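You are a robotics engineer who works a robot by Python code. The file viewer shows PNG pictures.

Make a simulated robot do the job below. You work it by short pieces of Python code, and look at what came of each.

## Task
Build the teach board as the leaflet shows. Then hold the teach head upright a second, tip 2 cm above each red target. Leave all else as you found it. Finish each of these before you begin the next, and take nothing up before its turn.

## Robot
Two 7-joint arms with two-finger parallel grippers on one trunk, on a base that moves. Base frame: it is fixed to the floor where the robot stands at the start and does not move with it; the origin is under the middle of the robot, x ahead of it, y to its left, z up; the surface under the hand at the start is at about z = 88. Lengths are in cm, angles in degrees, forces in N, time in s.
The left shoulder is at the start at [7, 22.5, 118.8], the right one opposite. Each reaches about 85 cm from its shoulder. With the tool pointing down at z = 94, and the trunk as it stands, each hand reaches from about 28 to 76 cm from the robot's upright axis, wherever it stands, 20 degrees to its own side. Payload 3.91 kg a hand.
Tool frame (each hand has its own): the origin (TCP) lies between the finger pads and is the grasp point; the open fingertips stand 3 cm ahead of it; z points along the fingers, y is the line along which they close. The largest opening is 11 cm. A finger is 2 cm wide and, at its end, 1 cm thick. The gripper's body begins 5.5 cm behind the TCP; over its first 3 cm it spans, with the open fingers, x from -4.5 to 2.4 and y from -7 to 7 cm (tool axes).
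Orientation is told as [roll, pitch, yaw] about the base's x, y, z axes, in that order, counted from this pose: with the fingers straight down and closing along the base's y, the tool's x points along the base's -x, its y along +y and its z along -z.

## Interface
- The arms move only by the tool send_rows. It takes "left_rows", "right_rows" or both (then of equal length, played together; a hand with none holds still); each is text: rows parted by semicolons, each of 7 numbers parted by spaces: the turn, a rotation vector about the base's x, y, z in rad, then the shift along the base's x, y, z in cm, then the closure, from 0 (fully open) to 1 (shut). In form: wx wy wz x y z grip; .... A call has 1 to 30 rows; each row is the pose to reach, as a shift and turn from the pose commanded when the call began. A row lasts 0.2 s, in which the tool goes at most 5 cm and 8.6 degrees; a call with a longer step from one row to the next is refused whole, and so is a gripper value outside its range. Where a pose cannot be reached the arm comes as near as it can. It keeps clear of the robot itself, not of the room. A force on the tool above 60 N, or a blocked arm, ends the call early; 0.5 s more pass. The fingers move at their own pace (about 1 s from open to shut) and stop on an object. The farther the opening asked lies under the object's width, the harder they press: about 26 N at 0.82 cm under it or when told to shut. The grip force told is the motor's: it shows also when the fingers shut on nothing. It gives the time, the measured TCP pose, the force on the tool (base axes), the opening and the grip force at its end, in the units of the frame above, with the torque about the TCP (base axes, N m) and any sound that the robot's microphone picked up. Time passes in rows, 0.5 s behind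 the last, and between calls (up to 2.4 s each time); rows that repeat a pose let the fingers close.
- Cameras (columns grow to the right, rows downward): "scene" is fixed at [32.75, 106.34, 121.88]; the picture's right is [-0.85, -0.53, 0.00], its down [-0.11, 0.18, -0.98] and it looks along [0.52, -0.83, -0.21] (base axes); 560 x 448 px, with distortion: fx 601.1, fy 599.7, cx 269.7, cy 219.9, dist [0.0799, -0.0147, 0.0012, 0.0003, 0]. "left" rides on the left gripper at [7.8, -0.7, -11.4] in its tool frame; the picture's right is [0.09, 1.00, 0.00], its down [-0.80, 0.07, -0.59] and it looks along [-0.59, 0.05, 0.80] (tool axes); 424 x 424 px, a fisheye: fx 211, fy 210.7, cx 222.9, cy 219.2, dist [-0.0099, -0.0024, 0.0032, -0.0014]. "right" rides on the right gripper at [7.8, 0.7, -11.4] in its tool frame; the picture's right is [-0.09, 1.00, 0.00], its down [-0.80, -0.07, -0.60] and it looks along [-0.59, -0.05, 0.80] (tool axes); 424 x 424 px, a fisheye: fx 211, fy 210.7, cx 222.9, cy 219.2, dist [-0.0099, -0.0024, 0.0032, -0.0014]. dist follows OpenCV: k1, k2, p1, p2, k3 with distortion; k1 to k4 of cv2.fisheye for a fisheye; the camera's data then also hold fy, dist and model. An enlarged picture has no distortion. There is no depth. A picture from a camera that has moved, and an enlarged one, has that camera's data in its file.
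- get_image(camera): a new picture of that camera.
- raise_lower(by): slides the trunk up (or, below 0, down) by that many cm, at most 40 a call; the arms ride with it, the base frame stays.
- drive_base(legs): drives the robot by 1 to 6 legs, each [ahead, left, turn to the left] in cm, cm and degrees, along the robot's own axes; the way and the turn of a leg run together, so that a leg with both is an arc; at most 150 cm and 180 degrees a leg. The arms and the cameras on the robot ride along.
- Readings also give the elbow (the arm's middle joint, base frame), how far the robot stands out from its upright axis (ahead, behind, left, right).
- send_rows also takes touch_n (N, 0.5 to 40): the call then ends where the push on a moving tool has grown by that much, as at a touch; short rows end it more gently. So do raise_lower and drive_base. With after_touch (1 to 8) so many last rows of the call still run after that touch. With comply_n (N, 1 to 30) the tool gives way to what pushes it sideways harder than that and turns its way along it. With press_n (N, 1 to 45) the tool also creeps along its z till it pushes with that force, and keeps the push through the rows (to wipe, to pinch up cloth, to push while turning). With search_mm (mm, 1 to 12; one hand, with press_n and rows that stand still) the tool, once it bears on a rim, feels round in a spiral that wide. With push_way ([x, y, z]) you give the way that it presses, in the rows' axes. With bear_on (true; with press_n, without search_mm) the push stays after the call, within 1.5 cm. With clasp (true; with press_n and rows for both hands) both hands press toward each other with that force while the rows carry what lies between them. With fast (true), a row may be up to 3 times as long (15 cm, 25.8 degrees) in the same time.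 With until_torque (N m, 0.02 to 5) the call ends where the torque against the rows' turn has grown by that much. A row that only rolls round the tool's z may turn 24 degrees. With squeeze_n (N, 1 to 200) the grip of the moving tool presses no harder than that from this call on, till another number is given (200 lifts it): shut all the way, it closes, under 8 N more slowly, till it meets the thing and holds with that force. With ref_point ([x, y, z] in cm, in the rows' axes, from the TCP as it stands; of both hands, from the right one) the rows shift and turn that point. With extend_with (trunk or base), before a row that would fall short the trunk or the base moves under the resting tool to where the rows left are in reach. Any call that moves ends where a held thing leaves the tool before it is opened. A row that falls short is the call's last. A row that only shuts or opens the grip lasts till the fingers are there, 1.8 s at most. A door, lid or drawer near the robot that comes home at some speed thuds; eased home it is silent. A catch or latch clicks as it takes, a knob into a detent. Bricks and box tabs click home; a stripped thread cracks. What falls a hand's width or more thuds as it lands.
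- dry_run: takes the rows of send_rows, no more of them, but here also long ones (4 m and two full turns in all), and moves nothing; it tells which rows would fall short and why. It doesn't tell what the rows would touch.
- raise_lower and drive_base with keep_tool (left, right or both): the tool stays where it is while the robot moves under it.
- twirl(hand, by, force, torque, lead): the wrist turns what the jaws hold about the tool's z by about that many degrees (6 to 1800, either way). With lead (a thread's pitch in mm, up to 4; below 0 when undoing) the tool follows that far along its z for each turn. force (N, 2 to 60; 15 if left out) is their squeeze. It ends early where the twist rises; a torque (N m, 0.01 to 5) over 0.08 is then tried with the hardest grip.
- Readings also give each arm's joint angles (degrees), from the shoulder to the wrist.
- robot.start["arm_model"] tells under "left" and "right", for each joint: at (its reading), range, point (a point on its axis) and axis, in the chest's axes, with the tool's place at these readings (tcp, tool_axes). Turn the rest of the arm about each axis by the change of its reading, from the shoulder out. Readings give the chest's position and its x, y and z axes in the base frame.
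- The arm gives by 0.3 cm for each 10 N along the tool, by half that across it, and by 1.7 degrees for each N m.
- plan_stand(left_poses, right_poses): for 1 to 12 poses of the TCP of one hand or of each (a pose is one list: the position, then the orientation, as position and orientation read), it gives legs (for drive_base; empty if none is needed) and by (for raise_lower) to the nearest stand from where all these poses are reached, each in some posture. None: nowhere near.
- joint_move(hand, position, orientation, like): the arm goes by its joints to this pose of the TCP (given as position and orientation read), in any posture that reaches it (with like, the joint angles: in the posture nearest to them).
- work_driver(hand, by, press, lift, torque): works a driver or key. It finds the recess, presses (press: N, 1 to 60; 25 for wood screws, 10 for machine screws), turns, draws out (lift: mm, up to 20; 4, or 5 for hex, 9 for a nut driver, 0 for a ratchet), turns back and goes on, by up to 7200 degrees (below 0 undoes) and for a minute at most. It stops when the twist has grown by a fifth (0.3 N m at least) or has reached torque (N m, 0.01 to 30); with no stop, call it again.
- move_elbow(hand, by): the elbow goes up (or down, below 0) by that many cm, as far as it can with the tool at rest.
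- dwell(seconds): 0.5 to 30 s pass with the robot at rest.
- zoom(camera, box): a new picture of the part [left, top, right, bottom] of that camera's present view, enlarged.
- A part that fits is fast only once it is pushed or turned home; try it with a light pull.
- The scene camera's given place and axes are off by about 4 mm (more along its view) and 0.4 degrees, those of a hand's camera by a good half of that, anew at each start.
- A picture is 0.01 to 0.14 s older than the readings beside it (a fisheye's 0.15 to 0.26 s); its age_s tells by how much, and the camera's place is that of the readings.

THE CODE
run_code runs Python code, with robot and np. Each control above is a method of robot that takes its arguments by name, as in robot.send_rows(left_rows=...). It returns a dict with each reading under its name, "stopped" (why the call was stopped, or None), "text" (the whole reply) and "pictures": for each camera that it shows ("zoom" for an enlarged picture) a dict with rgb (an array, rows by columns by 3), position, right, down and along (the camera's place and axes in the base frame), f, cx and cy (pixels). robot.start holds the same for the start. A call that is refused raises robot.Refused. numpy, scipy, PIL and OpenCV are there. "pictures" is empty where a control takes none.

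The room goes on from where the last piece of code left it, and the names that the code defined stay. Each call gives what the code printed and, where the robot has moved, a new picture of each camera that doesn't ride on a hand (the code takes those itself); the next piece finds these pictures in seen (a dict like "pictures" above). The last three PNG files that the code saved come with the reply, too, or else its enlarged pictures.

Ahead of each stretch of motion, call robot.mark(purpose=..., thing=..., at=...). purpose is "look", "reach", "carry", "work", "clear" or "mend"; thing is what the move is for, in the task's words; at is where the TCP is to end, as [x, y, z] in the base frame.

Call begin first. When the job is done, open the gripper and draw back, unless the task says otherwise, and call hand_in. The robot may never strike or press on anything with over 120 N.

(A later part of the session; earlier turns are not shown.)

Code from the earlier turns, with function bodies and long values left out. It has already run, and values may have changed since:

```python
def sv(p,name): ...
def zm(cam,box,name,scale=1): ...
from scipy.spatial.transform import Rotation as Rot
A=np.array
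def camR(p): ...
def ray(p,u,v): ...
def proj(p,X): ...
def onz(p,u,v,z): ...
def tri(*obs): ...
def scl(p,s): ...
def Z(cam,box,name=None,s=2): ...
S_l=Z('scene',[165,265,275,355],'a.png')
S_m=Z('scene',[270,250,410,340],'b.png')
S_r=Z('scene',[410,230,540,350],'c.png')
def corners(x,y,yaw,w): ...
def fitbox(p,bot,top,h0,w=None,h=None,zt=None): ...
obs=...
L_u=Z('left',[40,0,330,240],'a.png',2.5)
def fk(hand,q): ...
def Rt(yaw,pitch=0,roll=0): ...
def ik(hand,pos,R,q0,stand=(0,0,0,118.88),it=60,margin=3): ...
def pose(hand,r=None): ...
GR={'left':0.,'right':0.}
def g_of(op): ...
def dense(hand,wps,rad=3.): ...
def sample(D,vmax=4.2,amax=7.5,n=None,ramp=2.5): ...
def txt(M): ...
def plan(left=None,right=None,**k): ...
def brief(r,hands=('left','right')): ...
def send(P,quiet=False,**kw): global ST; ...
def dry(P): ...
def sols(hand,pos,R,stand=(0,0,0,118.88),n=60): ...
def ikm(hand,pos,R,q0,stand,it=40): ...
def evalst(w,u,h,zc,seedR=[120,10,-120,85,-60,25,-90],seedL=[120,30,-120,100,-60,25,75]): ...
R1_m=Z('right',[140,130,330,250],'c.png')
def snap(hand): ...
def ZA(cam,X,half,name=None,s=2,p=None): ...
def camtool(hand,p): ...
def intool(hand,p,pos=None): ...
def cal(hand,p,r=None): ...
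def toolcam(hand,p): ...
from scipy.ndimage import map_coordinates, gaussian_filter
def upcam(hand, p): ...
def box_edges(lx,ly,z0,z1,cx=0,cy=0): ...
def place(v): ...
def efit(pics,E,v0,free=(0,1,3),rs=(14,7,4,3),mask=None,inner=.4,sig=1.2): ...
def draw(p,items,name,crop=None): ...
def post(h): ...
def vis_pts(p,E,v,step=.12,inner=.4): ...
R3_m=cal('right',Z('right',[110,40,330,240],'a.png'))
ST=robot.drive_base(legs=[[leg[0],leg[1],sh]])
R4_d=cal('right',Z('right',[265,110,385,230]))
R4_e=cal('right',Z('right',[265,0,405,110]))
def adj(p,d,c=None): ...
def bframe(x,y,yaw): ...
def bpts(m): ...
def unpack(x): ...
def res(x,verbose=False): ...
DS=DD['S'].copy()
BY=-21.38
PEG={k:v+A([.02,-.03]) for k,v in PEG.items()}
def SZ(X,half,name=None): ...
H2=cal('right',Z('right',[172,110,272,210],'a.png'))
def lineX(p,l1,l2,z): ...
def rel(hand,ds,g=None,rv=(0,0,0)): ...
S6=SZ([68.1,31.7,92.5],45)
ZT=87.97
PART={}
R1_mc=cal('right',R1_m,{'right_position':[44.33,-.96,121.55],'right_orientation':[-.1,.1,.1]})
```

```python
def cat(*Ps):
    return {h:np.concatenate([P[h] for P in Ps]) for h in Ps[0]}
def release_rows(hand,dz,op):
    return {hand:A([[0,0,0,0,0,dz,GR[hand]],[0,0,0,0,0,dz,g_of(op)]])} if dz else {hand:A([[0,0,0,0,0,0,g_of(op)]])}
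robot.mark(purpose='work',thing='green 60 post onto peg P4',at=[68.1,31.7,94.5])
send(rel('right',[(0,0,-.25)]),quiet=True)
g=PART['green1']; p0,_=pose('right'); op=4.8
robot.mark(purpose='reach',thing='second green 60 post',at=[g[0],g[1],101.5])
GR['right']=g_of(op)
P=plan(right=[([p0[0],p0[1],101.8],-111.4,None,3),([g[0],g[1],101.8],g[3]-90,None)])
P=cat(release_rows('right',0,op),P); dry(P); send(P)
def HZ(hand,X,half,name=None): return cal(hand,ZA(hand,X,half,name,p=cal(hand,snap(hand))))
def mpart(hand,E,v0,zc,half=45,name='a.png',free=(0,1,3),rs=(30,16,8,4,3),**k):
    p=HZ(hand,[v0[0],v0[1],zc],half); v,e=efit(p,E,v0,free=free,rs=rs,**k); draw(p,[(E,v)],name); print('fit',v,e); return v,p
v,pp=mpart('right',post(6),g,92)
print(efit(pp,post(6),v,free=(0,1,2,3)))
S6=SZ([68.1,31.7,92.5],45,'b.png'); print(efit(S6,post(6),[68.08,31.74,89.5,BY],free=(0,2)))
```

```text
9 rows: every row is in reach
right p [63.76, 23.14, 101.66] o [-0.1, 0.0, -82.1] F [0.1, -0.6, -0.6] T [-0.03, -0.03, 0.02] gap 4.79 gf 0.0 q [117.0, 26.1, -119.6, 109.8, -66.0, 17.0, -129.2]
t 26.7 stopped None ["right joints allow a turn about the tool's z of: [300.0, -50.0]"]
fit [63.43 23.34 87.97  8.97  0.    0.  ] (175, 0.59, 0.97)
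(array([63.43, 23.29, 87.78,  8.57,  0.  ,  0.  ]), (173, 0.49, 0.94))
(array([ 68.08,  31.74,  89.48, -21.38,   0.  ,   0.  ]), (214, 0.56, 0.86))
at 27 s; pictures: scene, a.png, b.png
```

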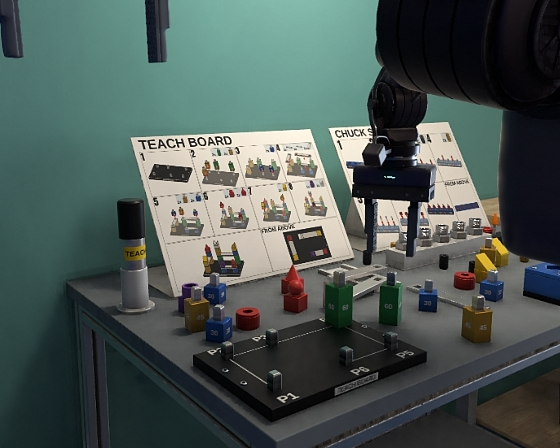

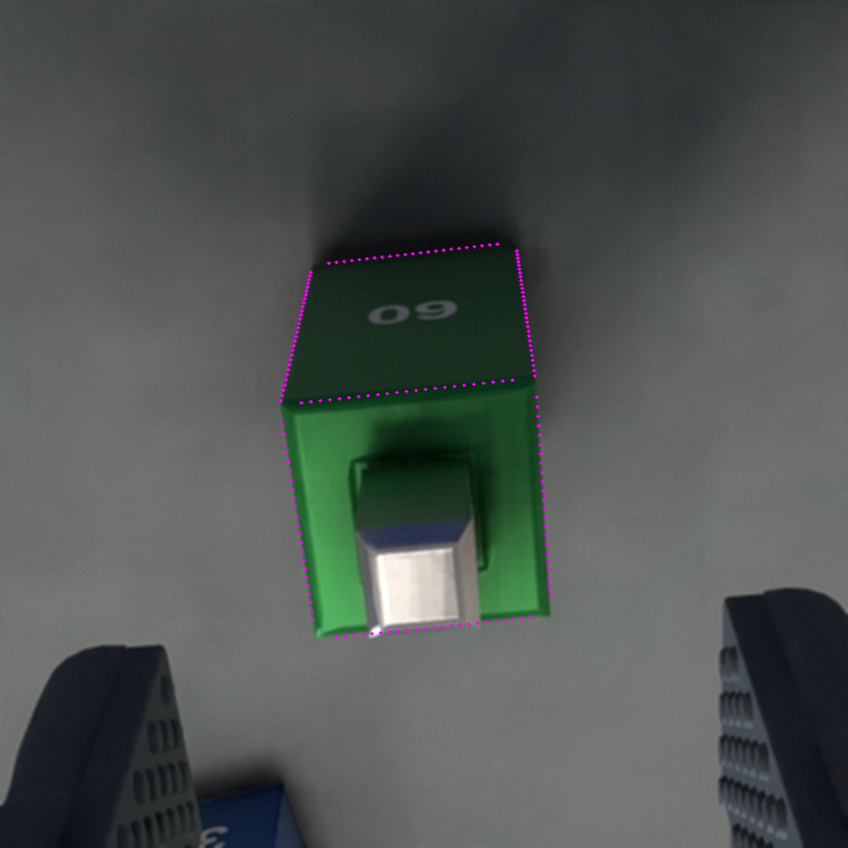

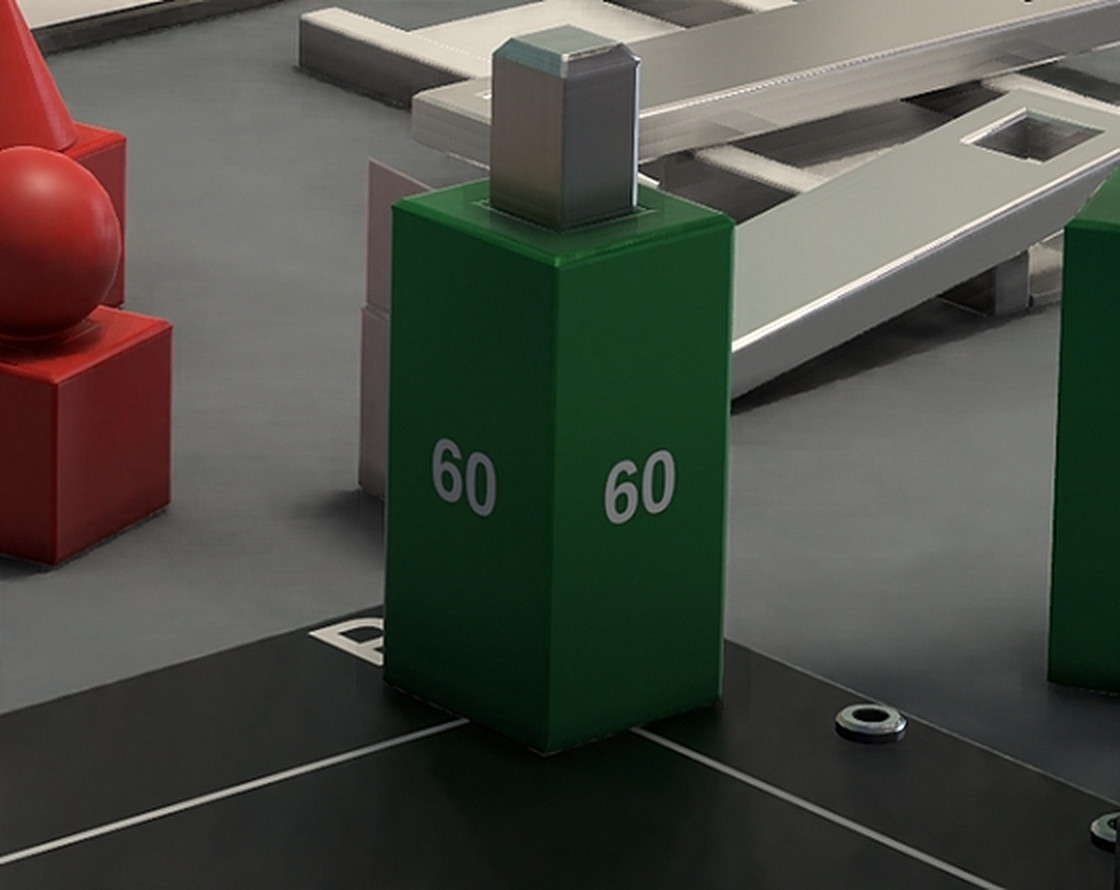

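```python
def grasp(hand,xy,z,yaw,thing,lo=2.5,hi=3.0,**kw):
    p0,_=pose(hand); tg=[xy[0],xy[1],z]
    P=plan(**{hand:[([xy[0],xy[1],p0[2]-1.5],yaw,None,1.5),(tg,yaw,None)]},vmax=3)
    P[hand]=np.r_[P[hand],[np.r_[P[hand][-1][:6],1.]]]
    d=robot.dry_run(**{hand+'_rows':txt(P[hand])})['text']
    assert 'every row is in reach' in d,d
    robot.mark(purpose='reach',thing=thing,at=[float(x) for x in tg]); r=send(P,**kw)
    assert r['stopped'] is None and lo<r[hand+'_finger_gap']<hi,'grasp'
def go(purpose,thing,pre=None,main=None,**w):
    k={a:w.pop(a) for a in ('vmax','amax','ramp') if a in w}
    P=plan(**w,**k)
    if pre: 
        n=len(next(iter(pre.values())))
        P={h:np.r_[pre[h] if h in pre else np.tile(np.r_[0,0,0,0,0,0,GR[h]],(n,1)),P[h]] for h in P}
    d=robot.dry_run(**{h+'_rows':txt(M) for h,M in P.items()})['text']
    assert 'every row is in reach' in d,d
    h=main or list(w)[0]
    robot.mark(purpose=purpose,thing=thing,at=[float(x) for x in w[h][-1][0]]); r=send(P)
    assert r['stopped'] is None
def mheld(hand,E,zb,name='b.png',free=(0,1,3),box=(160,115,290,245),v0=None,**k):
    q=upcam(hand,Z(hand,box)); v,e=efit(q,E,v0 if v0 is not None else [0,0,zb,0],free=free,rs=(20,10,5,3),**k); draw(q,[(E,v)],name); print('held',v,e); return v,q
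def peg(z):
    E=[e+(0.03,) for e in box_edges(1.18,1.18,z-2,z-.22) if e[4]!='top']
    c=[(1,1),(-1,1),(-1,-1),(1,-1)]; n=[(0,1,0),(-1,0,0),(0,-1,0),(1,0,0)]
    for i in range(4):
        j=(i+1)%4; nc=(A(n[i])+[0,0,.85]); nc/=np.linalg.norm(nc)
        E.append(((c[i][0]*.59,c[i][1]*.59,z-.22),(c[j][0]*.59,c[j][1]*.59,z-.22),n[i],nc,'sh',0.))
        E.append(((c[i][0]*.41,c[i][1]*.41,z),(c[j][0]*.41,c[j][1]*.41,z),nc,(0,0,1),'tp',0.))
    return E
grasp('right',(63.43,23.3),93.1,8.6-90,'second green 60 post')
zg=pose('right')[0][2]
H=mheld('right',post(6),-5.2,free=(0,1,2,3))
go('carry','second green 60 post',right=[([63.43,23.3,104.8],-84,None,3),([69.5,35,104.8],-105,None,4),([*PEG['P3'],103],BY-90,None)])
pp=HZ('right',[*PEG['P3'],91],35,'a.png'); v,e=efit(pp,peg(2),[*PEG['P3'],89.43,BY],free=(0,1),rs=(16,8,4,3),inner=1); print(v,e); draw(pp,[(peg(2),v)],'c.png');
```

```text
right p [63.41, 23.33, 93.26] o [-0.2, 0.1, -81.3] F [0.5, -0.5, 3.3] T [-0.03, -0.06, -0.03] gap 2.79 gf 26.2 q [107.6, 22.8, -125.3, 106.1, -58.6, 8.1, -130.6]
t 29.3 stopped None ["right joints allow a turn about the tool's z of: [310.0, -50.0]"]
held [ 0.04 -0.   -5.32 -0.77  0.    0.  ] (170, 0.62, 0.8)
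right p [72.42, 43.01, 103.03] o [0.0, -0.2, -111.3] F [-0.2, -0.5, -1.1] T [-0.01, -0.03, 0.0] gap 2.79 gf 25.8 q [110.1, -11.5, -109.3, 75.9, -72.0, 24.4, -93.1]
t 31.9 stopped None ["right joints allow a turn about the tool's z of: [270.0, -90.0]"]
[ 72.47  43.07  89.43 -21.38   0.     0.  ] (60, 0.51, 0.73)
at 32 s; pictures: scene, b.png, a.png, c.png
```

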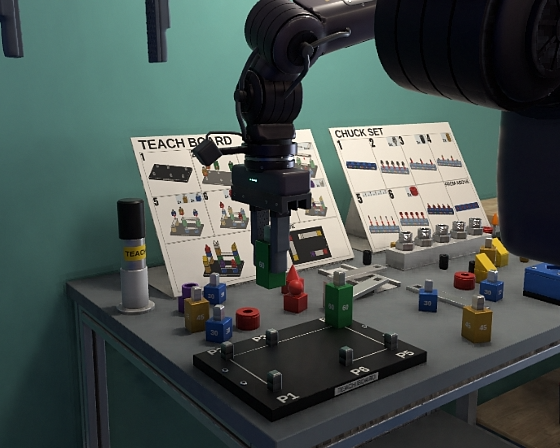

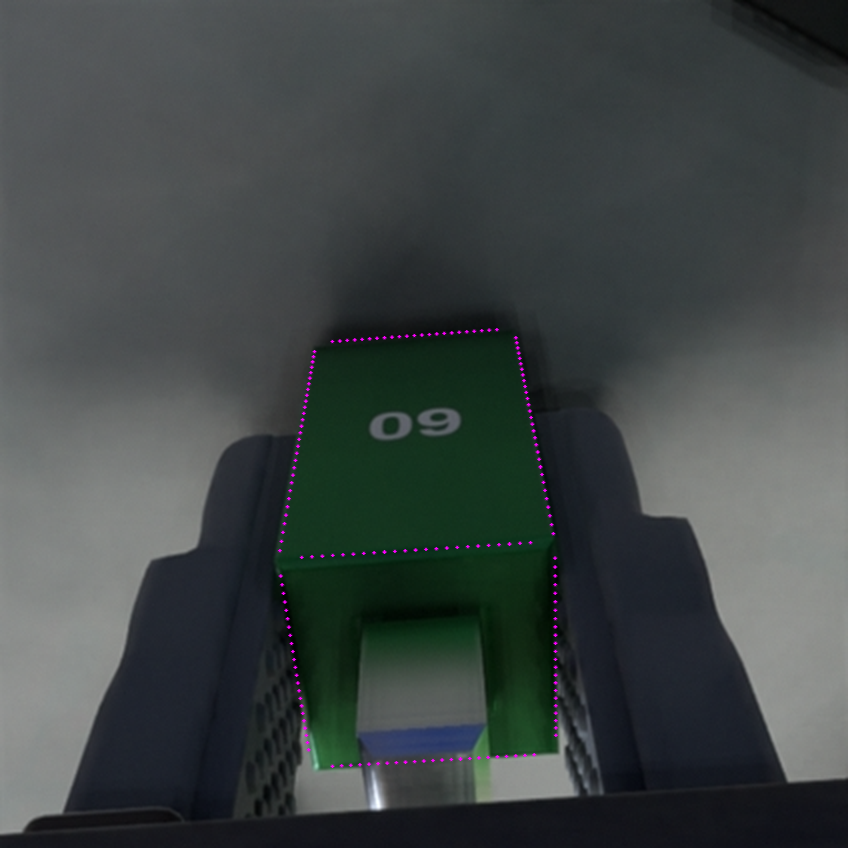

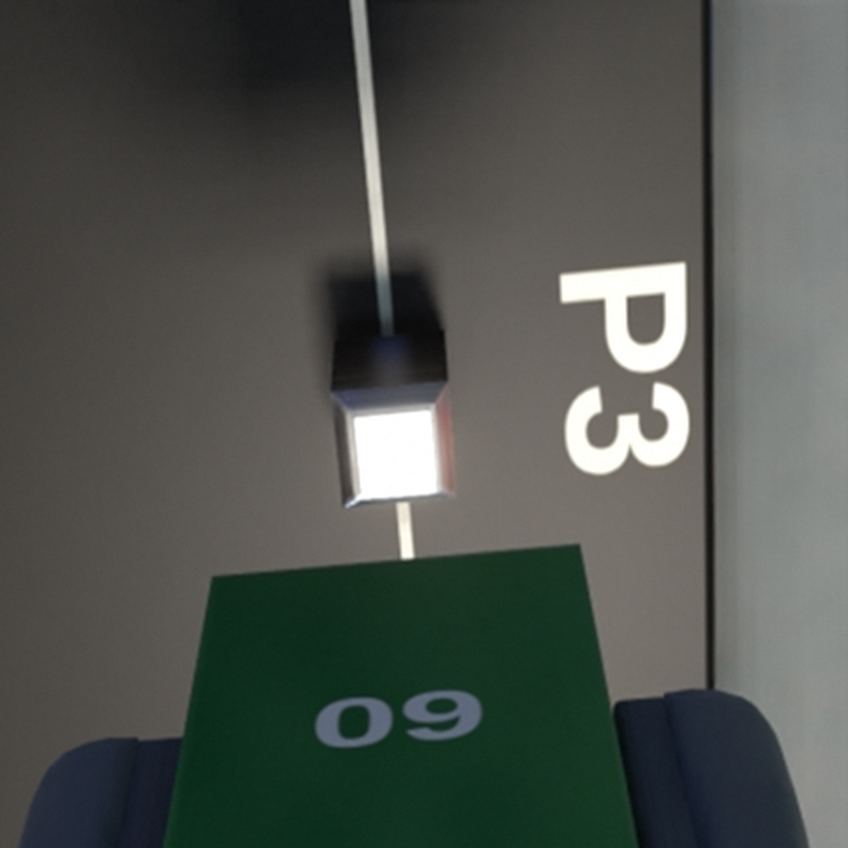

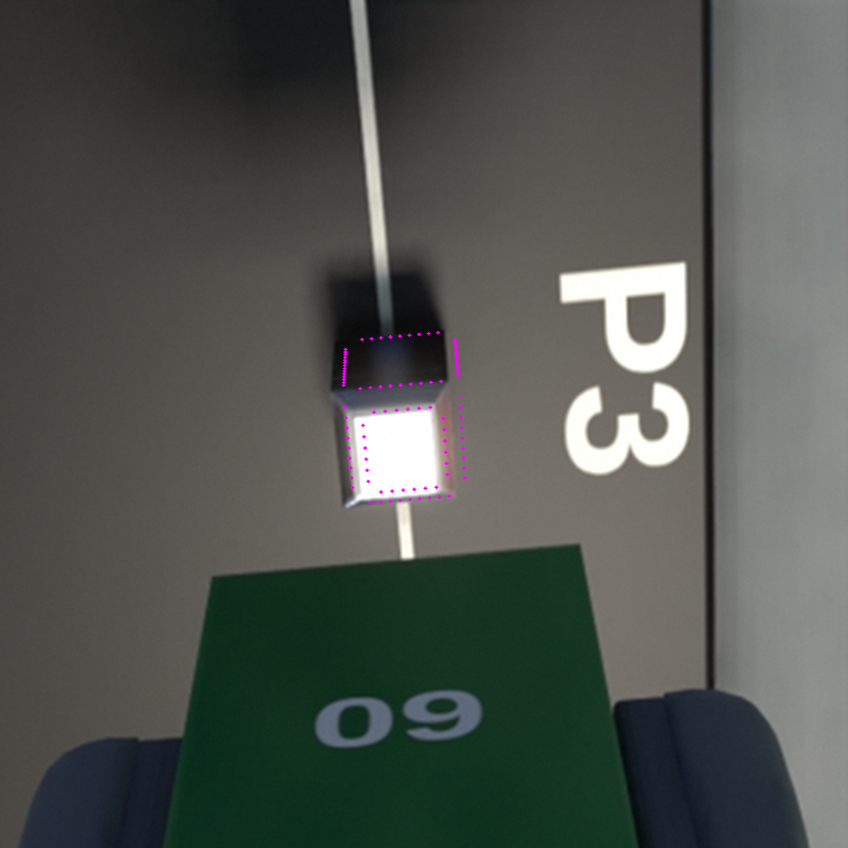

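```python
def gsearch(p,E,v0,rng_=.5,step=.025,yaws=(0,),inner=1.,mask=None,clip=8):
    v0=np.r_[A(v0,float),np.zeros(6-len(v0))]; im=gaussian_filter(np.sqrt(p['rgb'].astype(float))*16,(1.5,1.5,0))
    gy,gx=np.gradient(im,axis=(0,1)); best=(-1,None)
    d=np.arange(-rng_,rng_+1e-6,step); DX,DY=[a.ravel() for a in np.meshgrid(d,d)]
    for dy in yaws:
        v=v0.copy(); v[3]+=dy; R,t=place(v); Q=vis_pts(p,E,v,inner=inner); X=Q[:,:3]@R.T+t; u=proj(p,X)
        if mask is not None: k=mask(p,X,u); Q,X,u=Q[k],X[k],u[k]
        tt=proj(p,X+.01*Q[:,3:6]@R.T)-u; tt/=np.linalg.norm(tt,axis=1)[:,None]; n=np.c_[-tt[:,1],tt[:,0]]
        jx=(proj(p,X+[.1,0,0])-u)*10; jy=(proj(p,X+[0,.1,0])-u)*10
        U=u[None]+DX[:,None,None]*jx[None]+DY[:,None,None]*jy[None]; xi=np.clip(np.round(U[...,0]).astype(int),0,im.shape[1]-1); yi=np.clip(np.round(U[...,1]).astype(int),0,im.shape[0]-1)
        D=gx[yi,xi]*n[None,:,0:1]+gy[yi,xi]*n[None,:,1:2]; Dm=D.mean(-1,keepdims=True); g=np.sqrt(Dm[...,0]**2+6*((D-Dm)**2).sum(-1))
        sc=(np.sqrt(np.minimum(g,clip))*Q[None,:,6]).sum(1)/Q[:,6].sum(); k=sc.argmax()
        if sc[k]>best[0]: v[0]+=DX[k]; v[1]+=DY[k]; best=(sc[k],v)
    return best[1]
v=gsearch(pp,peg(2),[*PEG['P3'],89.43,BY]); v,e=efit(pp,peg(2),v,free=(0,1),rs=(4,3),inner=1); print(v,e,onz(pp,396,453,91.43)); draw(pp,[(peg(2),v)],'c.png')
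def held2(hand,p,uvL,uvR,zb,half=1.37):
    q=upcam(hand,p); a,b=onz(q,*uvL,zb+.05),onz(q,*uvR,zb+.05); d=(b-a)[:2]; L=np.linalg.norm(d); d/=L
    c=(a+b)[:2]/2+half*A([d[1],-d[0]]); return A([c[0],c[1],zb,np.degrees(np.arctan2(-d[0],d[1]))]),L
print(held2('right',pp,(213,576),(580,544),-5.28), held2('right',H2,(306,466),(569,444),-5.15))
```

```text
[ 72.38  43.14  89.43 -21.38   0.     0.  ] (89, 0.55, 0.9) [72.37 43.08 91.43]
(array([ 0.04,  0.02, -5.28,  0.08]), np.float64(2.808044032808607)) (array([-0.11,  0.02, -5.15, -0.14]), np.float64(2.8174806765187723))
at 32 s; pictures: c.png
```

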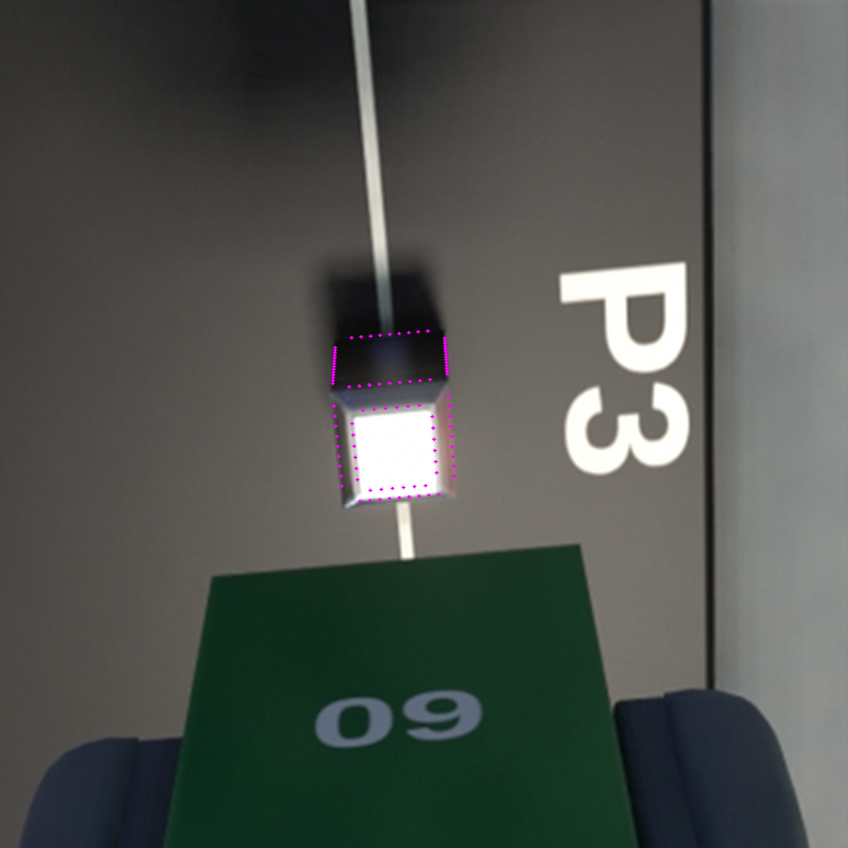

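```python
def insert(hand,xy,zseat,yaw,held,thing,touch=12,over=.7,**kw):
    # held: [x,y,zb,yaw] in the z-up tool frame
    p0,_=pose(hand); ty=yaw-held[3]; off=Rot.from_euler('z',ty,degrees=True).apply([held[0],held[1],0])
    tg=A([xy[0]-off[0],xy[1]-off[1],zseat-held[2]])
    D=dense(hand,[([tg[0],tg[1],p0[2]-min(2,(p0[2]-tg[2])*.3)],ty,None,1.),([tg[0],tg[1],tg[2]-over],ty,None)])
    P={hand:sample(D,vmax=.5,amax=3,ramp=1)}
    if len(P[hand])>30: P={hand:sample(D,vmax=.8,amax=3,ramp=1)}
    d=robot.dry_run(**{hand+'_rows':txt(P[hand])})['text']; assert 'every row is in reach' in d,d
    robot.mark(purpose='carry',thing=thing,at=[float(x) for x in tg]); r=send(P,touch_n=touch,**kw)
    print('expected',tg,'above seat by %.2f'%(r[hand+'_position'][2]-tg[2])); return r
def chk(name,h,z,pic='b.png',half=40):
    xy=PEG[name]; S=SZ([*xy,z+h/2],half,pic); v,e=efit(S,post(h),[xy[0]-.03,xy[1]+.04,z+.08,BY],free=(0,2),rs=(10,5,3)); print('scene: dz %.2f dx %.2f'%(v[2]-z-.08,v[0]-xy[0]+.03),e); return S
insert('right',(72.38,43.11),89.45,BY-90,[.04,.02,-5.28,0],'second green 60 post onto peg P3')
chk('P3',6,89.4);
```

```text
right p [72.36, 42.99, 94.87] o [0.3, 0.1, -111.7] F [-1.7, -2.8, -0.6] T [-0.09, 0.03, 0.0] gap 2.79 gf 26.2 q [101.1, -13.5, -115.4, 73.4, -65.7, 17.6, -92.4]
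t 36.6 stopped stopped in row 20 (right hand): the force on the tool changed by as much as was asked; the commanded pose now lies on the row's line, as far along as the tool got ["right joints allow a turn about the tool's z of: [270.0, -80.0]", "stopped in row 20 (right hand): the force on the tool changed by as much as was asked; the commanded pose now lies on the row's line, as far along as the tool got"]
expected [72.38 43.15 94.73] above seat by 0.14
scene: dz -0.01 dx 0.03 (176, 0.46, 0.91)
at 37 s; pictures: scene, b.png
```

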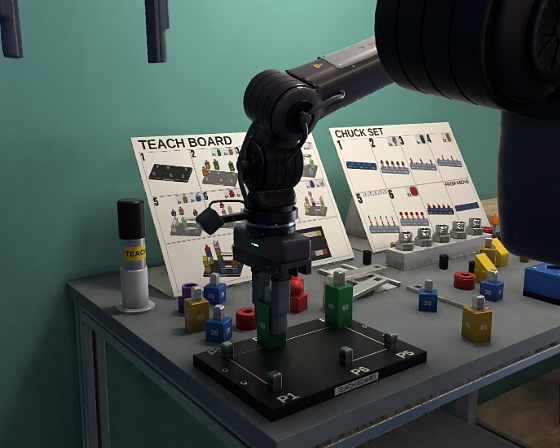

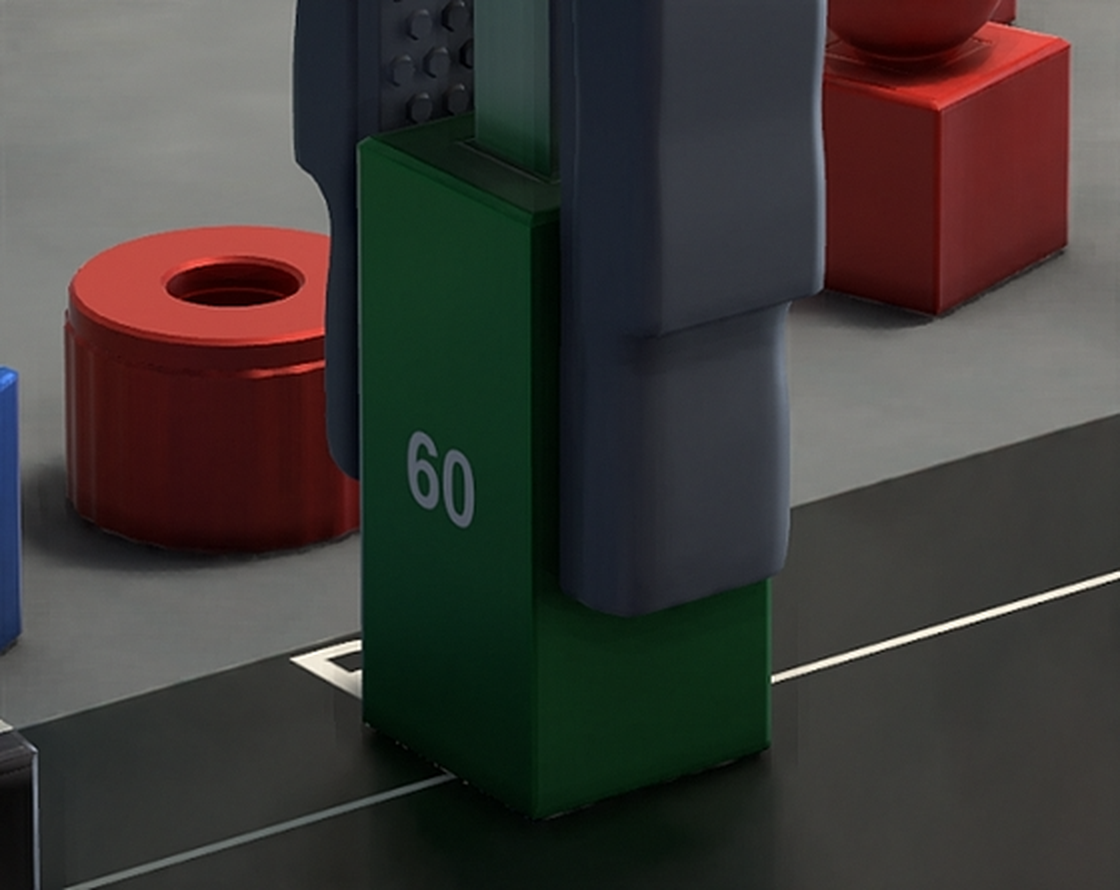

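```python
def tour(hand,wps):
    p0,R0_=pose(hand); rows=[]; last=np.zeros(3)
    for p,y in wps:
        R=Rt(y) if np.isscalar(y) else y
        rv=Rot.from_matrix(R@R0_.T).as_rotvec(); n=np.linalg.norm(rv)
        if n>1e-6:
            alt=rv*(1-2*np.pi/n)
            if np.linalg.norm(alt-last)<np.linalg.norm(rv-last): rv=alt
        last=rv; rows.append(np.r_[rv,A(p,float)-p0,GR[hand]])
    print(robot.dry_run(**{hand+'_rows':txt(rows)})['text'])
g=PART['goldF']
tour('right',[([72.4,43,102],-111.4),([g[0],g[1],101],-130.5),([g[0],g[1],92.3],-130.5),([g[0],g[1],102],-130.5),([*PEG['P1'],102],-111.4),([*PEG['P1'],93.7],-111.4),([*PEG['P1'],108],-111.4),([*PEG['P1'],98],-111.4),([70.4,51.2,104],-201.4),([70.4,51.2,97],-201.4),([*PEG['P2'],104],-111.4),([*PEG['P2'],98],-111.4)])
STAND=(26.85,48.6,-22.35,126.9)
for k in ('P1','P2'):
    for z in (93.7,102): print(k,z,ikm('right',[*PEG[k],z],Rt(-111.4),ST['right_joint angles'],STAND))
print(fk('right',ST['right_joint angles'])[0], Rot.from_euler('z',22.35,degrees=True).apply(A(ST['right_position'])-[26.85,48.6,126.9]))
```

```text
right hand would fall short: row 5, 6, 7, 8, 9, 10, 11, 12 (row 5: the arm would meet the robot's body; short by 1.9 cm and 1.0 degrees; no clear posture reaches the last pose from here; it does with the base 7.1 cm ahead and 7.1 to the left; it does with the tool turned by [14.0, 6.0, 0.0] degrees about the base axes; with extend_with the robot looks for a place from which the rows are in reach)
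P1 93.7 (array([  90.98,  -23.51, -105.  ,   71.21,  -75.73,    5.94,  -85.63]), np.float64(-0.5092698393717043), 2)
P1 102 (array([ 108.43,  -22.68, -103.74,   77.77,  -72.97,   21.16,  -79.41]), np.float64(0.31895317869096473), 2)
P2 93.7 (array([  91.7 ,  -29.92, -113.46,   45.16,  -73.4 ,   18.11, -103.55]), np.float64(-6.920091470829046), 2)
P2 102 (array([ 105.72,  -28.26, -112.01,   52.32,  -74.64,   28.98,  -99.18]), np.float64(-5.256753197063066), 2)
[ 43.89  11.96 -31.73] [ 44.22  12.12 -32.03]
at 37 s; pictures: scene
```

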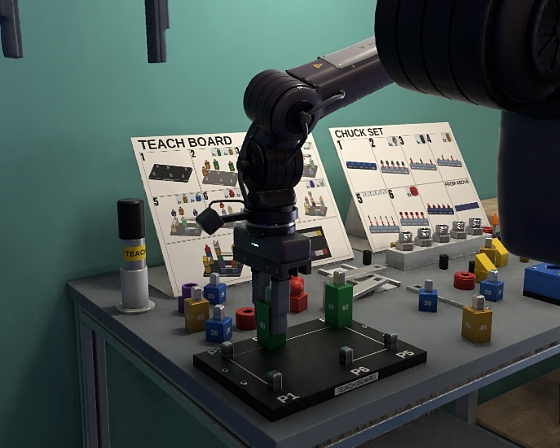

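```python
Rp=[('w2',[55.3,-16.5,92],-201),('g3',[57.5,-12,92.5],-190),('w1',[55.3,-3.5,92],-111),('blR',[53.2,3.9,92],-100),('goF',[51,22.8,92.3],-130),('lk',[75.5,8,93],-111),('lkL',[59,8.5,91.2],-201),('cone',[83,19,92],-111),
    ('P1',[*PEG['P1'],93.7],-111),('P1h',[*PEG['P1'],107],-111),('P1h2',[*PEG['P1'],100],-201),('P3h',[*PEG['P3'],110],-111),('L12',[70.4,51.2,97],-201),('blLf',[91.7,30.3,91.8],-78)]
Lp=[('blLf',[91.7,30.3,91.8],-78),('pur',[92,36.7,92],-111),('goL',[86.8,41,92.3],-119),('teach',[100,40,103],-111),('P1',[*PEG['P1'],94],-111),('P2h',[*PEG['P2'],120],-111),('P4',[*PEG['P4'],100],-111),('P5h',[*PEG['P5'],114],-111),('P6',[*PEG['P6'],97],-111),('lk',[75.5,8,93],-111)]
print('now w,u',.934*26.85-.358*48.6,.358*26.85+.934*48.6)
for st in [(7.7,55,-22.35,126.9),(9,60,-22.35,126.9),(9,60,-22.35,120),(9.5,61,-22.35,122),(9,57,-16,122),(9,63,-28,122)]: evalst(*st)
print('shelf/legs', [(.934*p[0]-.358*p[1]) for p in (onz(L_u,353,328,0),onz(L_u,560,436,0))])
```

```text
now w,u 7.679100000000002 55.0047
(7.7, 55, -22.35, 126.9)  | w2 17(5) g3 17(5) w1 17(5) blR 17(5) goF 14(4) lk 20(5) lkL 20(5) cone 13(2) P1 0(2) P1h 1(2) P1h2 0(2) P3h 9(2) L12 -1(2) blLf -99(3)  | blLf -14(3) pur 16(3) goL 21(5) teach -23(3) P1 15(4) P2h 12(5) P4 25(3) P5h 26(4) P6 19(4) lk -99(3) 
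(9, 60, -22.35, 126.9)  | w2 17(5) g3 16(5) w1 14(7) blR 15(7) goF 10(4) lk 19(5) lkL 18(5) cone 19(5) P1 8(2) P1h 10(2) P1h2 8(2) P3h 19(2) L12 8(2) blLf -37(3)  | blLf -17(3) pur 17(3) goL 21(5) teach -18(3) P1 15(4) P2h 16(5) P4 22(2) P5h 27(2) P6 22(4) lk -99(3) 
(9, 60, -22.35, 120)  | w2 10(5) g3 10(5) w1 9(5) blR 7(5) goF 4(4) lk 16(5) lkL 13(5) cone 17(5) P1 8(2) P1h 12(2) P1h2 10(2) P3h 18(2) L12 9(2) blLf -23(3)  | blLf -9(3) pur 15(3) goL 20(5) teach -21(3) P1 9(4) P2h 11(1) P4 22(2) P5h 22(1) P6 19(4) lk -99(3) 
(9.5, 61, -22.35, 122)  | w2 11(5) g3 11(5) w1 10(5) blR 8(5) goF 5(4) lk 17(5) lkL 14(5) cone 18(5) P1 10(2) P1h 13(2) P1h2 11(2) P3h 20(2) L12 10(2) blLf -19(3)  | blLf -10(3) pur 16(5) goL 20(5) teach -18(3) P1 10(4) P2h 13(1) P4 21(2) P5h 24(1) P6 20(4) lk -99(3) 
(9, 57, -16, 122)  | w2 8(5) g3 8(5) w1 6(5) blR 5(5) goF 2(4) lk 17(5) lkL 13(5) cone 18(5) P1 9(2) P1h 12(2) P1h2 11(2) P3h 21(2) L12 10(2) blLf -15(3)  | blLf -22(3) pur 5(3) goL 20(5) teach -29(3) P1 14(4) P2h 14(5) P4 19(2) P5h 24(1) P6 21(4) lk -99(3) 
(9, 63, -28, 122)  | w2 13(5) g3 13(5) w1 11(7) blR 12(7) goF 10(4) lk 17(5) lkL 16(5) cone 16(5) P1 8(2) P1h 11(2) P1h2 9(2) P3h 17(2) L12 7(2) blLf -99(3)  | blLf -1(3) pur 17(5) goL 20(5) teach -12(3) P1 8(4) P2h 12(1) P4 24(2) P5h 24(1) P6 19(4) lk -99(3) 
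shelf/legs [np.float64(38.68754102189062), np.float64(38.58124455392114)]
at 37 s; pictures: none, as the robot has not moved
```

```python
def rows_of(hand,wps):
    p0,R0_=pose(hand); rows=[]; last=np.zeros(3)
    for p,y in wps:
        R=Rt(y) if np.isscalar(y) else y
        rv=Rot.from_matrix(R@R0_.T).as_rotvec(); n=np.linalg.norm(rv)
        if n>1e-6:
            alt=rv*(1-2*np.pi/n)
            if np.linalg.norm(alt-last)<np.linalg.norm(rv-last): rv=alt
        last=rv; rows.append(np.r_[rv,A(p,float)-p0,GR[hand]])
    return rows
def tour2(L,R):
    n=max(len(L),len(R)); L=L+[L[-1]]*(n-len(L)); R=R+[R[-1]]*(n-len(R))
    print(robot.dry_run(left_rows=txt(rows_of('left',L)),right_rows=txt(rows_of('right',R)))['text'])
RP=[([72.4,43,103],-111.4),([52,-2,104],-111.4)]
l0=[(pose('left')[0],-22.5),([76,64,118],-80)]
tour2(l0+[([86.8,41,101],-119),([86.8,41,92.3],-119),([*PEG['P2'],103],-111.4),([*PEG['P2'],93.7],-111.4),([*PEG['P2'],103],-111.4),([51,22.8,101],-130),([51,22.8,92.3],-130),([51,22.8,101],-130),([*PEG['P1'],102],-111.4),([*PEG['P1'],93.7],-111.4)],RP)
tour2(l0+[([86.8,41,101],-119),([91.7,30.3,100],-78),([91.7,30.3,91.8],-78)],RP)
tour2(l0+[([86.8,41,101],-119),([91.7,30.3,100],-168),([91.7,30.3,91.8],-168)],RP)
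print(robot.plan_stand(left_poses=[[91.7,30.3,91.8,0,0,-78],[*PEG['P4'],100,0,0,-111],[*PEG['P1'],94,0,0,-111]],right_poses=[[55.3,-16.5,92,0,0,160],[*PEG['P1'],94,0,0,-111]])['text'])
```

```text
left hand would fall short: row 3, 4, 5, 8, 9, 10, 11 (row 3: joint 1, 2 at its end (1 is at the shoulder); short by 7.0 cm and 9.0 degrees; another posture of the arm reaches the last pose; with extend_with the robot looks for a place from which the rows are in reach)
left hand would fall short: row 3, 4, 5 (row 3: joint 1, 2 at its end (1 is at the shoulder); short by 7.0 cm and 9.0 degrees; the last pose is in reach with the trunk moved by -30.0 cm; with extend_with the robot looks for a place from which the rows are in reach)
left hand would fall short: row 3, 4, 5 (row 3: joint 1, 2 at its end (1 is at the shoulder); short by 7.0 cm and 9.0 degrees; the last pose is in reach with the trunk moved by -20.0 cm; with extend_with the robot looks for a place from which the rows are in reach)
legs: None
by: None
at 37 s; pictures: scene
```

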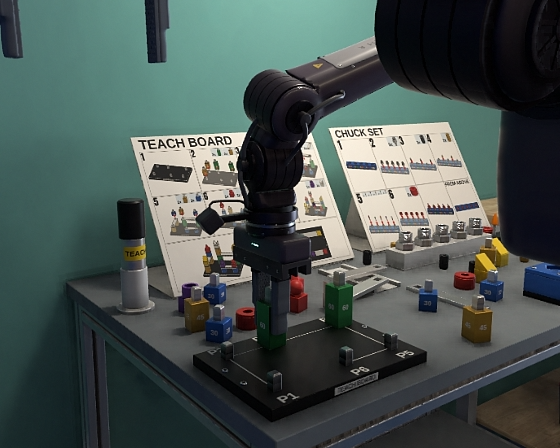

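```python
led=tri((R3_m,152,575),(L_u,320,148)); print(led); zb=led[0][2]
print([np.round(onz(R3_m,*uv,zb)[:2],1).tolist() for uv in [(118,205),(230,268),(285,322),(318,390),(318,470),(305,555),(248,598),(180,607)]])
print([np.round(onz(L_u,*uv,zb)[:2],1).tolist() for uv in [(505,205),(503,265),(480,315),(450,331),(410,327),(365,298),(325,245),(300,160)]])
print('shelf',[np.round((lambda p:(.934*p[0]-.358*p[1],.358*p[0]+.934*p[1]))(onz(L_u,*uv,z)),1) for uv in [(300,352),(553,470)] for z in (10,20)])
def tiltR(yaw,t,heading): # fingers lean forward along heading by t degrees
    ax=A([np.sin(np.radians(heading)),-np.cos(np.radians(heading)),0]); return Rot.from_rotvec(ax*np.radians(t)).as_matrix()@Rt(yaw)
Rp=[('w2',[55.3,-16.5,92],-201),('g3',[57.5,-12,92.5],-190),('w1',[55.3,-3.5,92],-201),('blR',[53.2,3.9,92],-190),('blR2',[53.2,3.9,92],-100),('goF',[51,22.8,92.3],-130),('lk',[75.5,8,93],-111),('lkL',[59,8.5,91.2],-201),('P5',[*PEG['P5'],93],-111),
    ('P1',[*PEG['P1'],93.7],-111),('P2',[*PEG['P2'],93.7],-111),('P2h',[*PEG['P2'],118],-111),('P5h',[*PEG['P5'],115],-111),('blLf',[91.7,30.3,91.8],-78),('pur',[92,36.7,92],-111),('goL',[86.8,41,92.3],-119),('teach',[100,40,103],-111)]
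Lp=[]
for st in [(8,66,-10,126.9),(8,64,-10,126.9),(8,63,-6,126.9),(8,66,-14,126.9),(8,60,0,126.9),(8,64,-8,123)]: evalst(*st)
```

```text
(array([ -7.52, -18.59,  26.43]), [0.1896350981023247, 0.18963509810232307])
[[7.4, 25.0], [19.0, 18.4], [24.6, 12.6], [27.3, 4.9], [24.9, -5.1], [19.8, -17.4], [7.9, -23.9], [-4.8, -24.4]]
[[-2.8, 27.0], [8.4, 26.8], [20.3, 19.7], [25.2, 9.6], [25.3, -3.4], [19.4, -16.0], [9.0, -24.0], [-5.4, -24.5]]
shelf [array([ 54.1, -38.2]), array([ 50.6, -31.4]), array([53. , 76.8]), array([49.6, 74.1])]
(8, 66, -10, 126.9)  | w2 14(5) g3 13(5) w1 9(5) blR 9(5) blR2 -2(7) goF 6(4) lk 17(5) lkL 12(5) P5 11(4) P1 26(5) P2 24(5) P2h 23(3) P5h 5(4) blLf 11(3) pur 17(5) goL 21(5) teach -99(3)  | 
(8, 64, -10, 126.9)  | w2 14(5) g3 12(5) w1 9(5) blR 9(5) blR2 1(7) goF 5(4) lk 17(5) lkL 12(5) P5 12(4) P1 25(2) P2 24(5) P2h 24(3) P5h 6(4) blLf 10(3) pur 13(3) goL 20(5) teach -99(3)  | 
(8, 63, -6, 126.9)  | w2 12(5) g3 10(5) w1 9(5) blR 13(5) blR2 2(7) goF 2(4) lk 17(5) lkL 10(5) P5 10(4) P1 26(5) P2 24(5) P2h 23(3) P5h 4(4) blLf 14(3) pur 17(5) goL 21(5) teach -33(3)  | 
(8, 66, -14, 126.9)  | w2 15(5) g3 14(5) w1 11(5) blR 9(5) blR2 0(7) goF 8(4) lk 18(5) lkL 14(5) P5 14(4) P1 24(2) P2 24(5) P2h 25(3) P5h 8(4) blLf 4(3) pur 4(3) goL 20(5) teach -99(3)  | 
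(8, 60, 0, 126.9)  | w2 9(5) g3 8(5) w1 17(5) blR 21(5) blR2 6(7) goF 0(4) lk 15(5) lkL 11(5) P5 8(4) P1 26(5) P2 24(5) P2h 22(3) P5h 2(4) blLf 17(3) pur 18(5) goL 21(5) teach -26(3)  | 
(8, 64, -8, 123)  | w2 6(5) g3 4(5) w1 0(5) blR 3(5) blR2 0(5) goF 0(5) lk 14(5) lkL 3(5) P5 7(4) P1 27(5) P2 24(3) P2h 22(5) P5h 8(4) blLf 13(3) pur 16(5) goL 20(5) teach -99(3)  |
at 37 s; pictures: none, as the robot has not moved
```

```python
def leave(hand,op):
    pre=release_rows(hand,0,op); GR[hand]=g_of(op); return pre
def mpart(hand,E,v0,zc,half=45,name='a.png',yaws=(-3,-1.5,0,1.5,3),rng_=.6,**k):
    p=HZ(hand,[v0[0],v0[1],zc],half); v=gsearch(p,E,v0,rng_=rng_,step=.03,yaws=yaws,inner=.5)
    v,e=efit(p,E,v,free=(0,1,3),rs=(6,4,3),**k); draw(p,[(E,v)],name); print('fit',v,e); return v,p
g=PART['goldF']; p0,_=pose('right')
go('reach','gold 45 post',pre=leave('right',4.8),right=[([p0[0],p0[1],102.3],-111.4,None,3),([60,31,102.3],-122,None,5),([g[0],g[1],100],g[3]-90,None)])
v,pp=mpart('right',post(4.5),g,91)
chk('P3',6,89.4);
```

```text
right p [50.71, 22.84, 99.59] o [-0.1, 0.2, -130.2] F [-0.3, 0.1, 0.2] T [-0.01, -0.01, 0.02] gap 4.78 gf 0.0 q [114.8, 42.8, -117.8, 136.7, -69.7, 4.8, -71.9]
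t 40.2 stopped None ["right joints allow a turn about the tool's z of: [240.0, -100.0]"]
fit [ 51.03  22.7   87.97 -40.14   0.     0.  ] (173, 0.52, 1.0)
scene: dz -0.04 dx 0.03 (213, 0.52, 0.83)
at 40 s; pictures: scene, a.png, b.png
```

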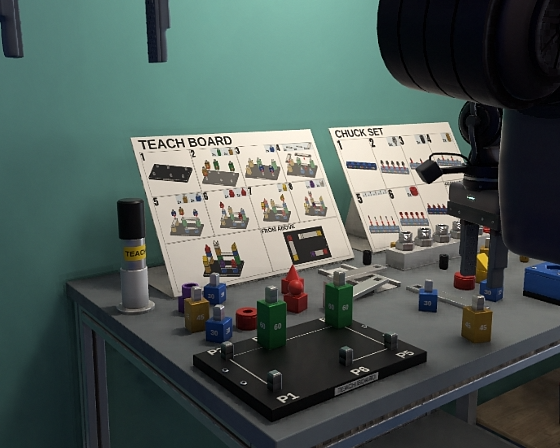

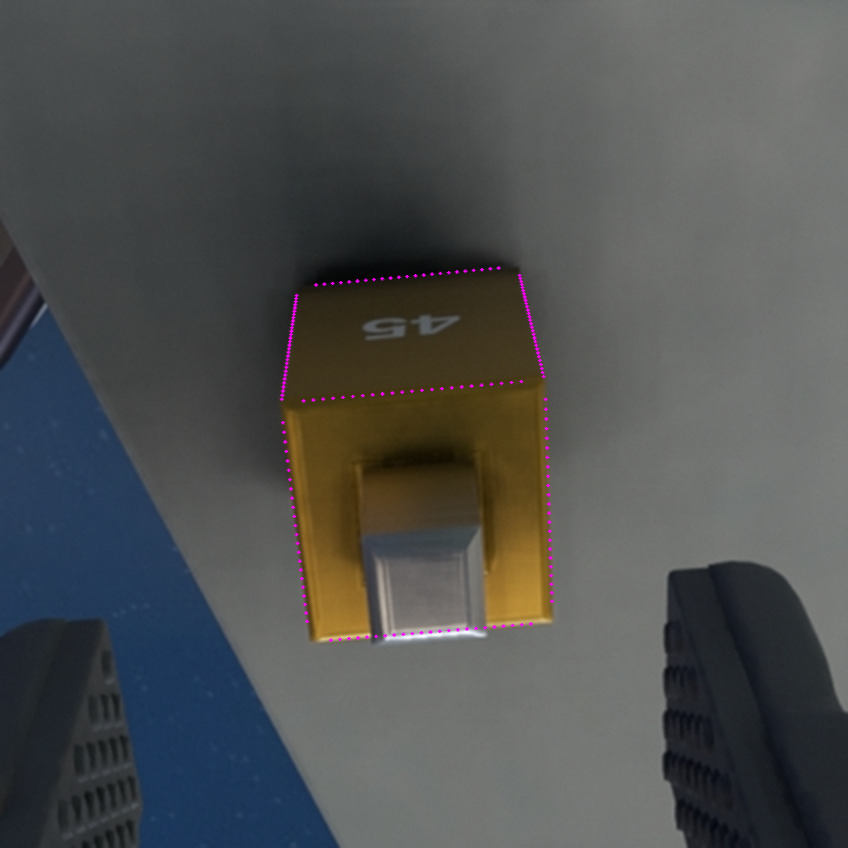

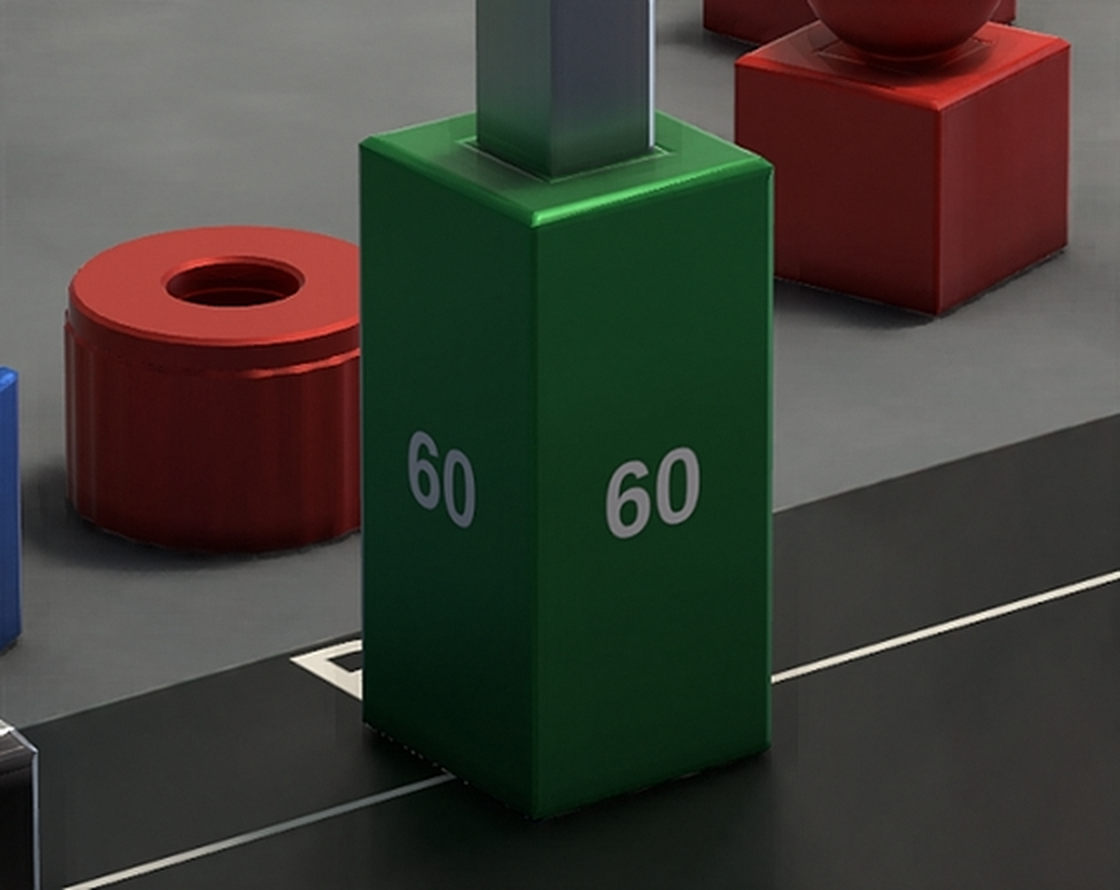

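```python
grasp('right',v[:2],92.3,v[3]-90,'gold 45 post')
zb=ZT-pose('right')[0][2]; print(zb)
cur=A([26.85,48.6,-22.35]); new=A([30.3,56.9,-11.])
def Rz(a): return Rot.from_euler('z',a,degrees=True).as_matrix()
def legto(cur,new):
    d=(Rz(-cur[2])@np.r_[new[:2]-cur[:2],0])[:2]; th=np.radians(new[2]-cur[2])
    Mx=A([[np.sin(th),-(1-np.cos(th))],[1-np.cos(th),np.sin(th)]])/th; return [*np.linalg.solve(Mx,d).tolist(),float(new[2]-cur[2])]
def before(cur,new,X): return (Rz(cur[2]-new[2])@np.r_[A(X[:2])-new[:2],0])[:2]+cur[:2]
pre=before(cur,new,PEG['P1']); lg=legto(cur,new); print(pre,lg)
p0,_=pose('right')
P=plan(right=[([p0[0],p0[1],101.8],-130,None,4),([*pre,101.8],BY-90+cur[2]-new[2],None)]); dry(P)
robot.mark(purpose='carry',thing='gold 45 post',at=[*map(float,PEG['P1']),101.8])
send(P)
ST=robot.drive_base(legs=[lg]); brief(ST); print(ST['robot x, y, heading'],ST['chest position'],ST['stands out'])
pp=HZ('right',[*PEG['P1'],91],40,'a.png'); v=gsearch(pp,peg(2),[*PEG['P1'],89.43,BY]); v,e=efit(pp,peg(2),v,free=(0,1),rs=(4,3),inner=1); print(v,e); draw(pp,[(peg(2),v)],'a.png')
hv,q=mheld('right',post(4.5),zb,free=(0,1,2,3))
```

```text
right p [51.41, 22.61, 92.35] o [-0.2, 0.1, -130.2] F [0.6, 0.3, -0.5] T [0.01, 0.0, -0.03] gap 2.77 gf 25.2 q [103.9, 39.3, -123.7, 129.3, -63.8, -6.6, -77.0]
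t 42.6 stopped None ["right joints allow a turn about the tool's z of: [250.0, -100.0]"]
-4.3799999999999955
[60.84 37.83] [0.9248079721466255, 8.955554226545878, 11.350000000000001]
9 rows: every row is in reach
right p [60.63, 37.91, 101.75] o [0.4, -0.3, -123.0] F [-0.3, -0.3, -0.7] T [-0.03, -0.01, 0.02] gap 2.77 gf 25.7 q [111.8, 7.2, -107.0, 111.5, -69.3, 14.6, -65.6]
t 44.9 stopped None ["right joints allow a turn about the tool's z of: [240.0, -120.0]"]
left p [71.67, 86.91, 128.03] o [-0.2, 0.1, -11.0] F [0.1, 0.1, 0.7] T [-0.01, 0.02, 0.04] gap 10.98 gf 0.1 q [9.9, 143.9, 8.8, 111.8, -84.0, 56.7, 114.6]
right p [65.65, 53.26, 101.73] o [0.2, -0.5, -111.6] F [-0.3, 0.0, -0.4] T [0.02, 0.01, 0.02] gap 2.77 gf 26.3 q [111.7, 7.1, -107.0, 111.3, -69.3, 14.7, -65.8]
t 46.6 stopped None []
[30.08, 57.05, -11.3] [30.53, 57.26, 126.75] [42.1, 26.5, 48.0, 30.8]
[ 65.66  53.    89.43 -21.38   0.     0.  ] (89, 0.65, 0.74)
held [ 0.35 -0.   -4.61 -0.2   0.    0.  ] (172, 0.67, 0.78)
at 47 s; pictures: scene, a.png, b.png
```

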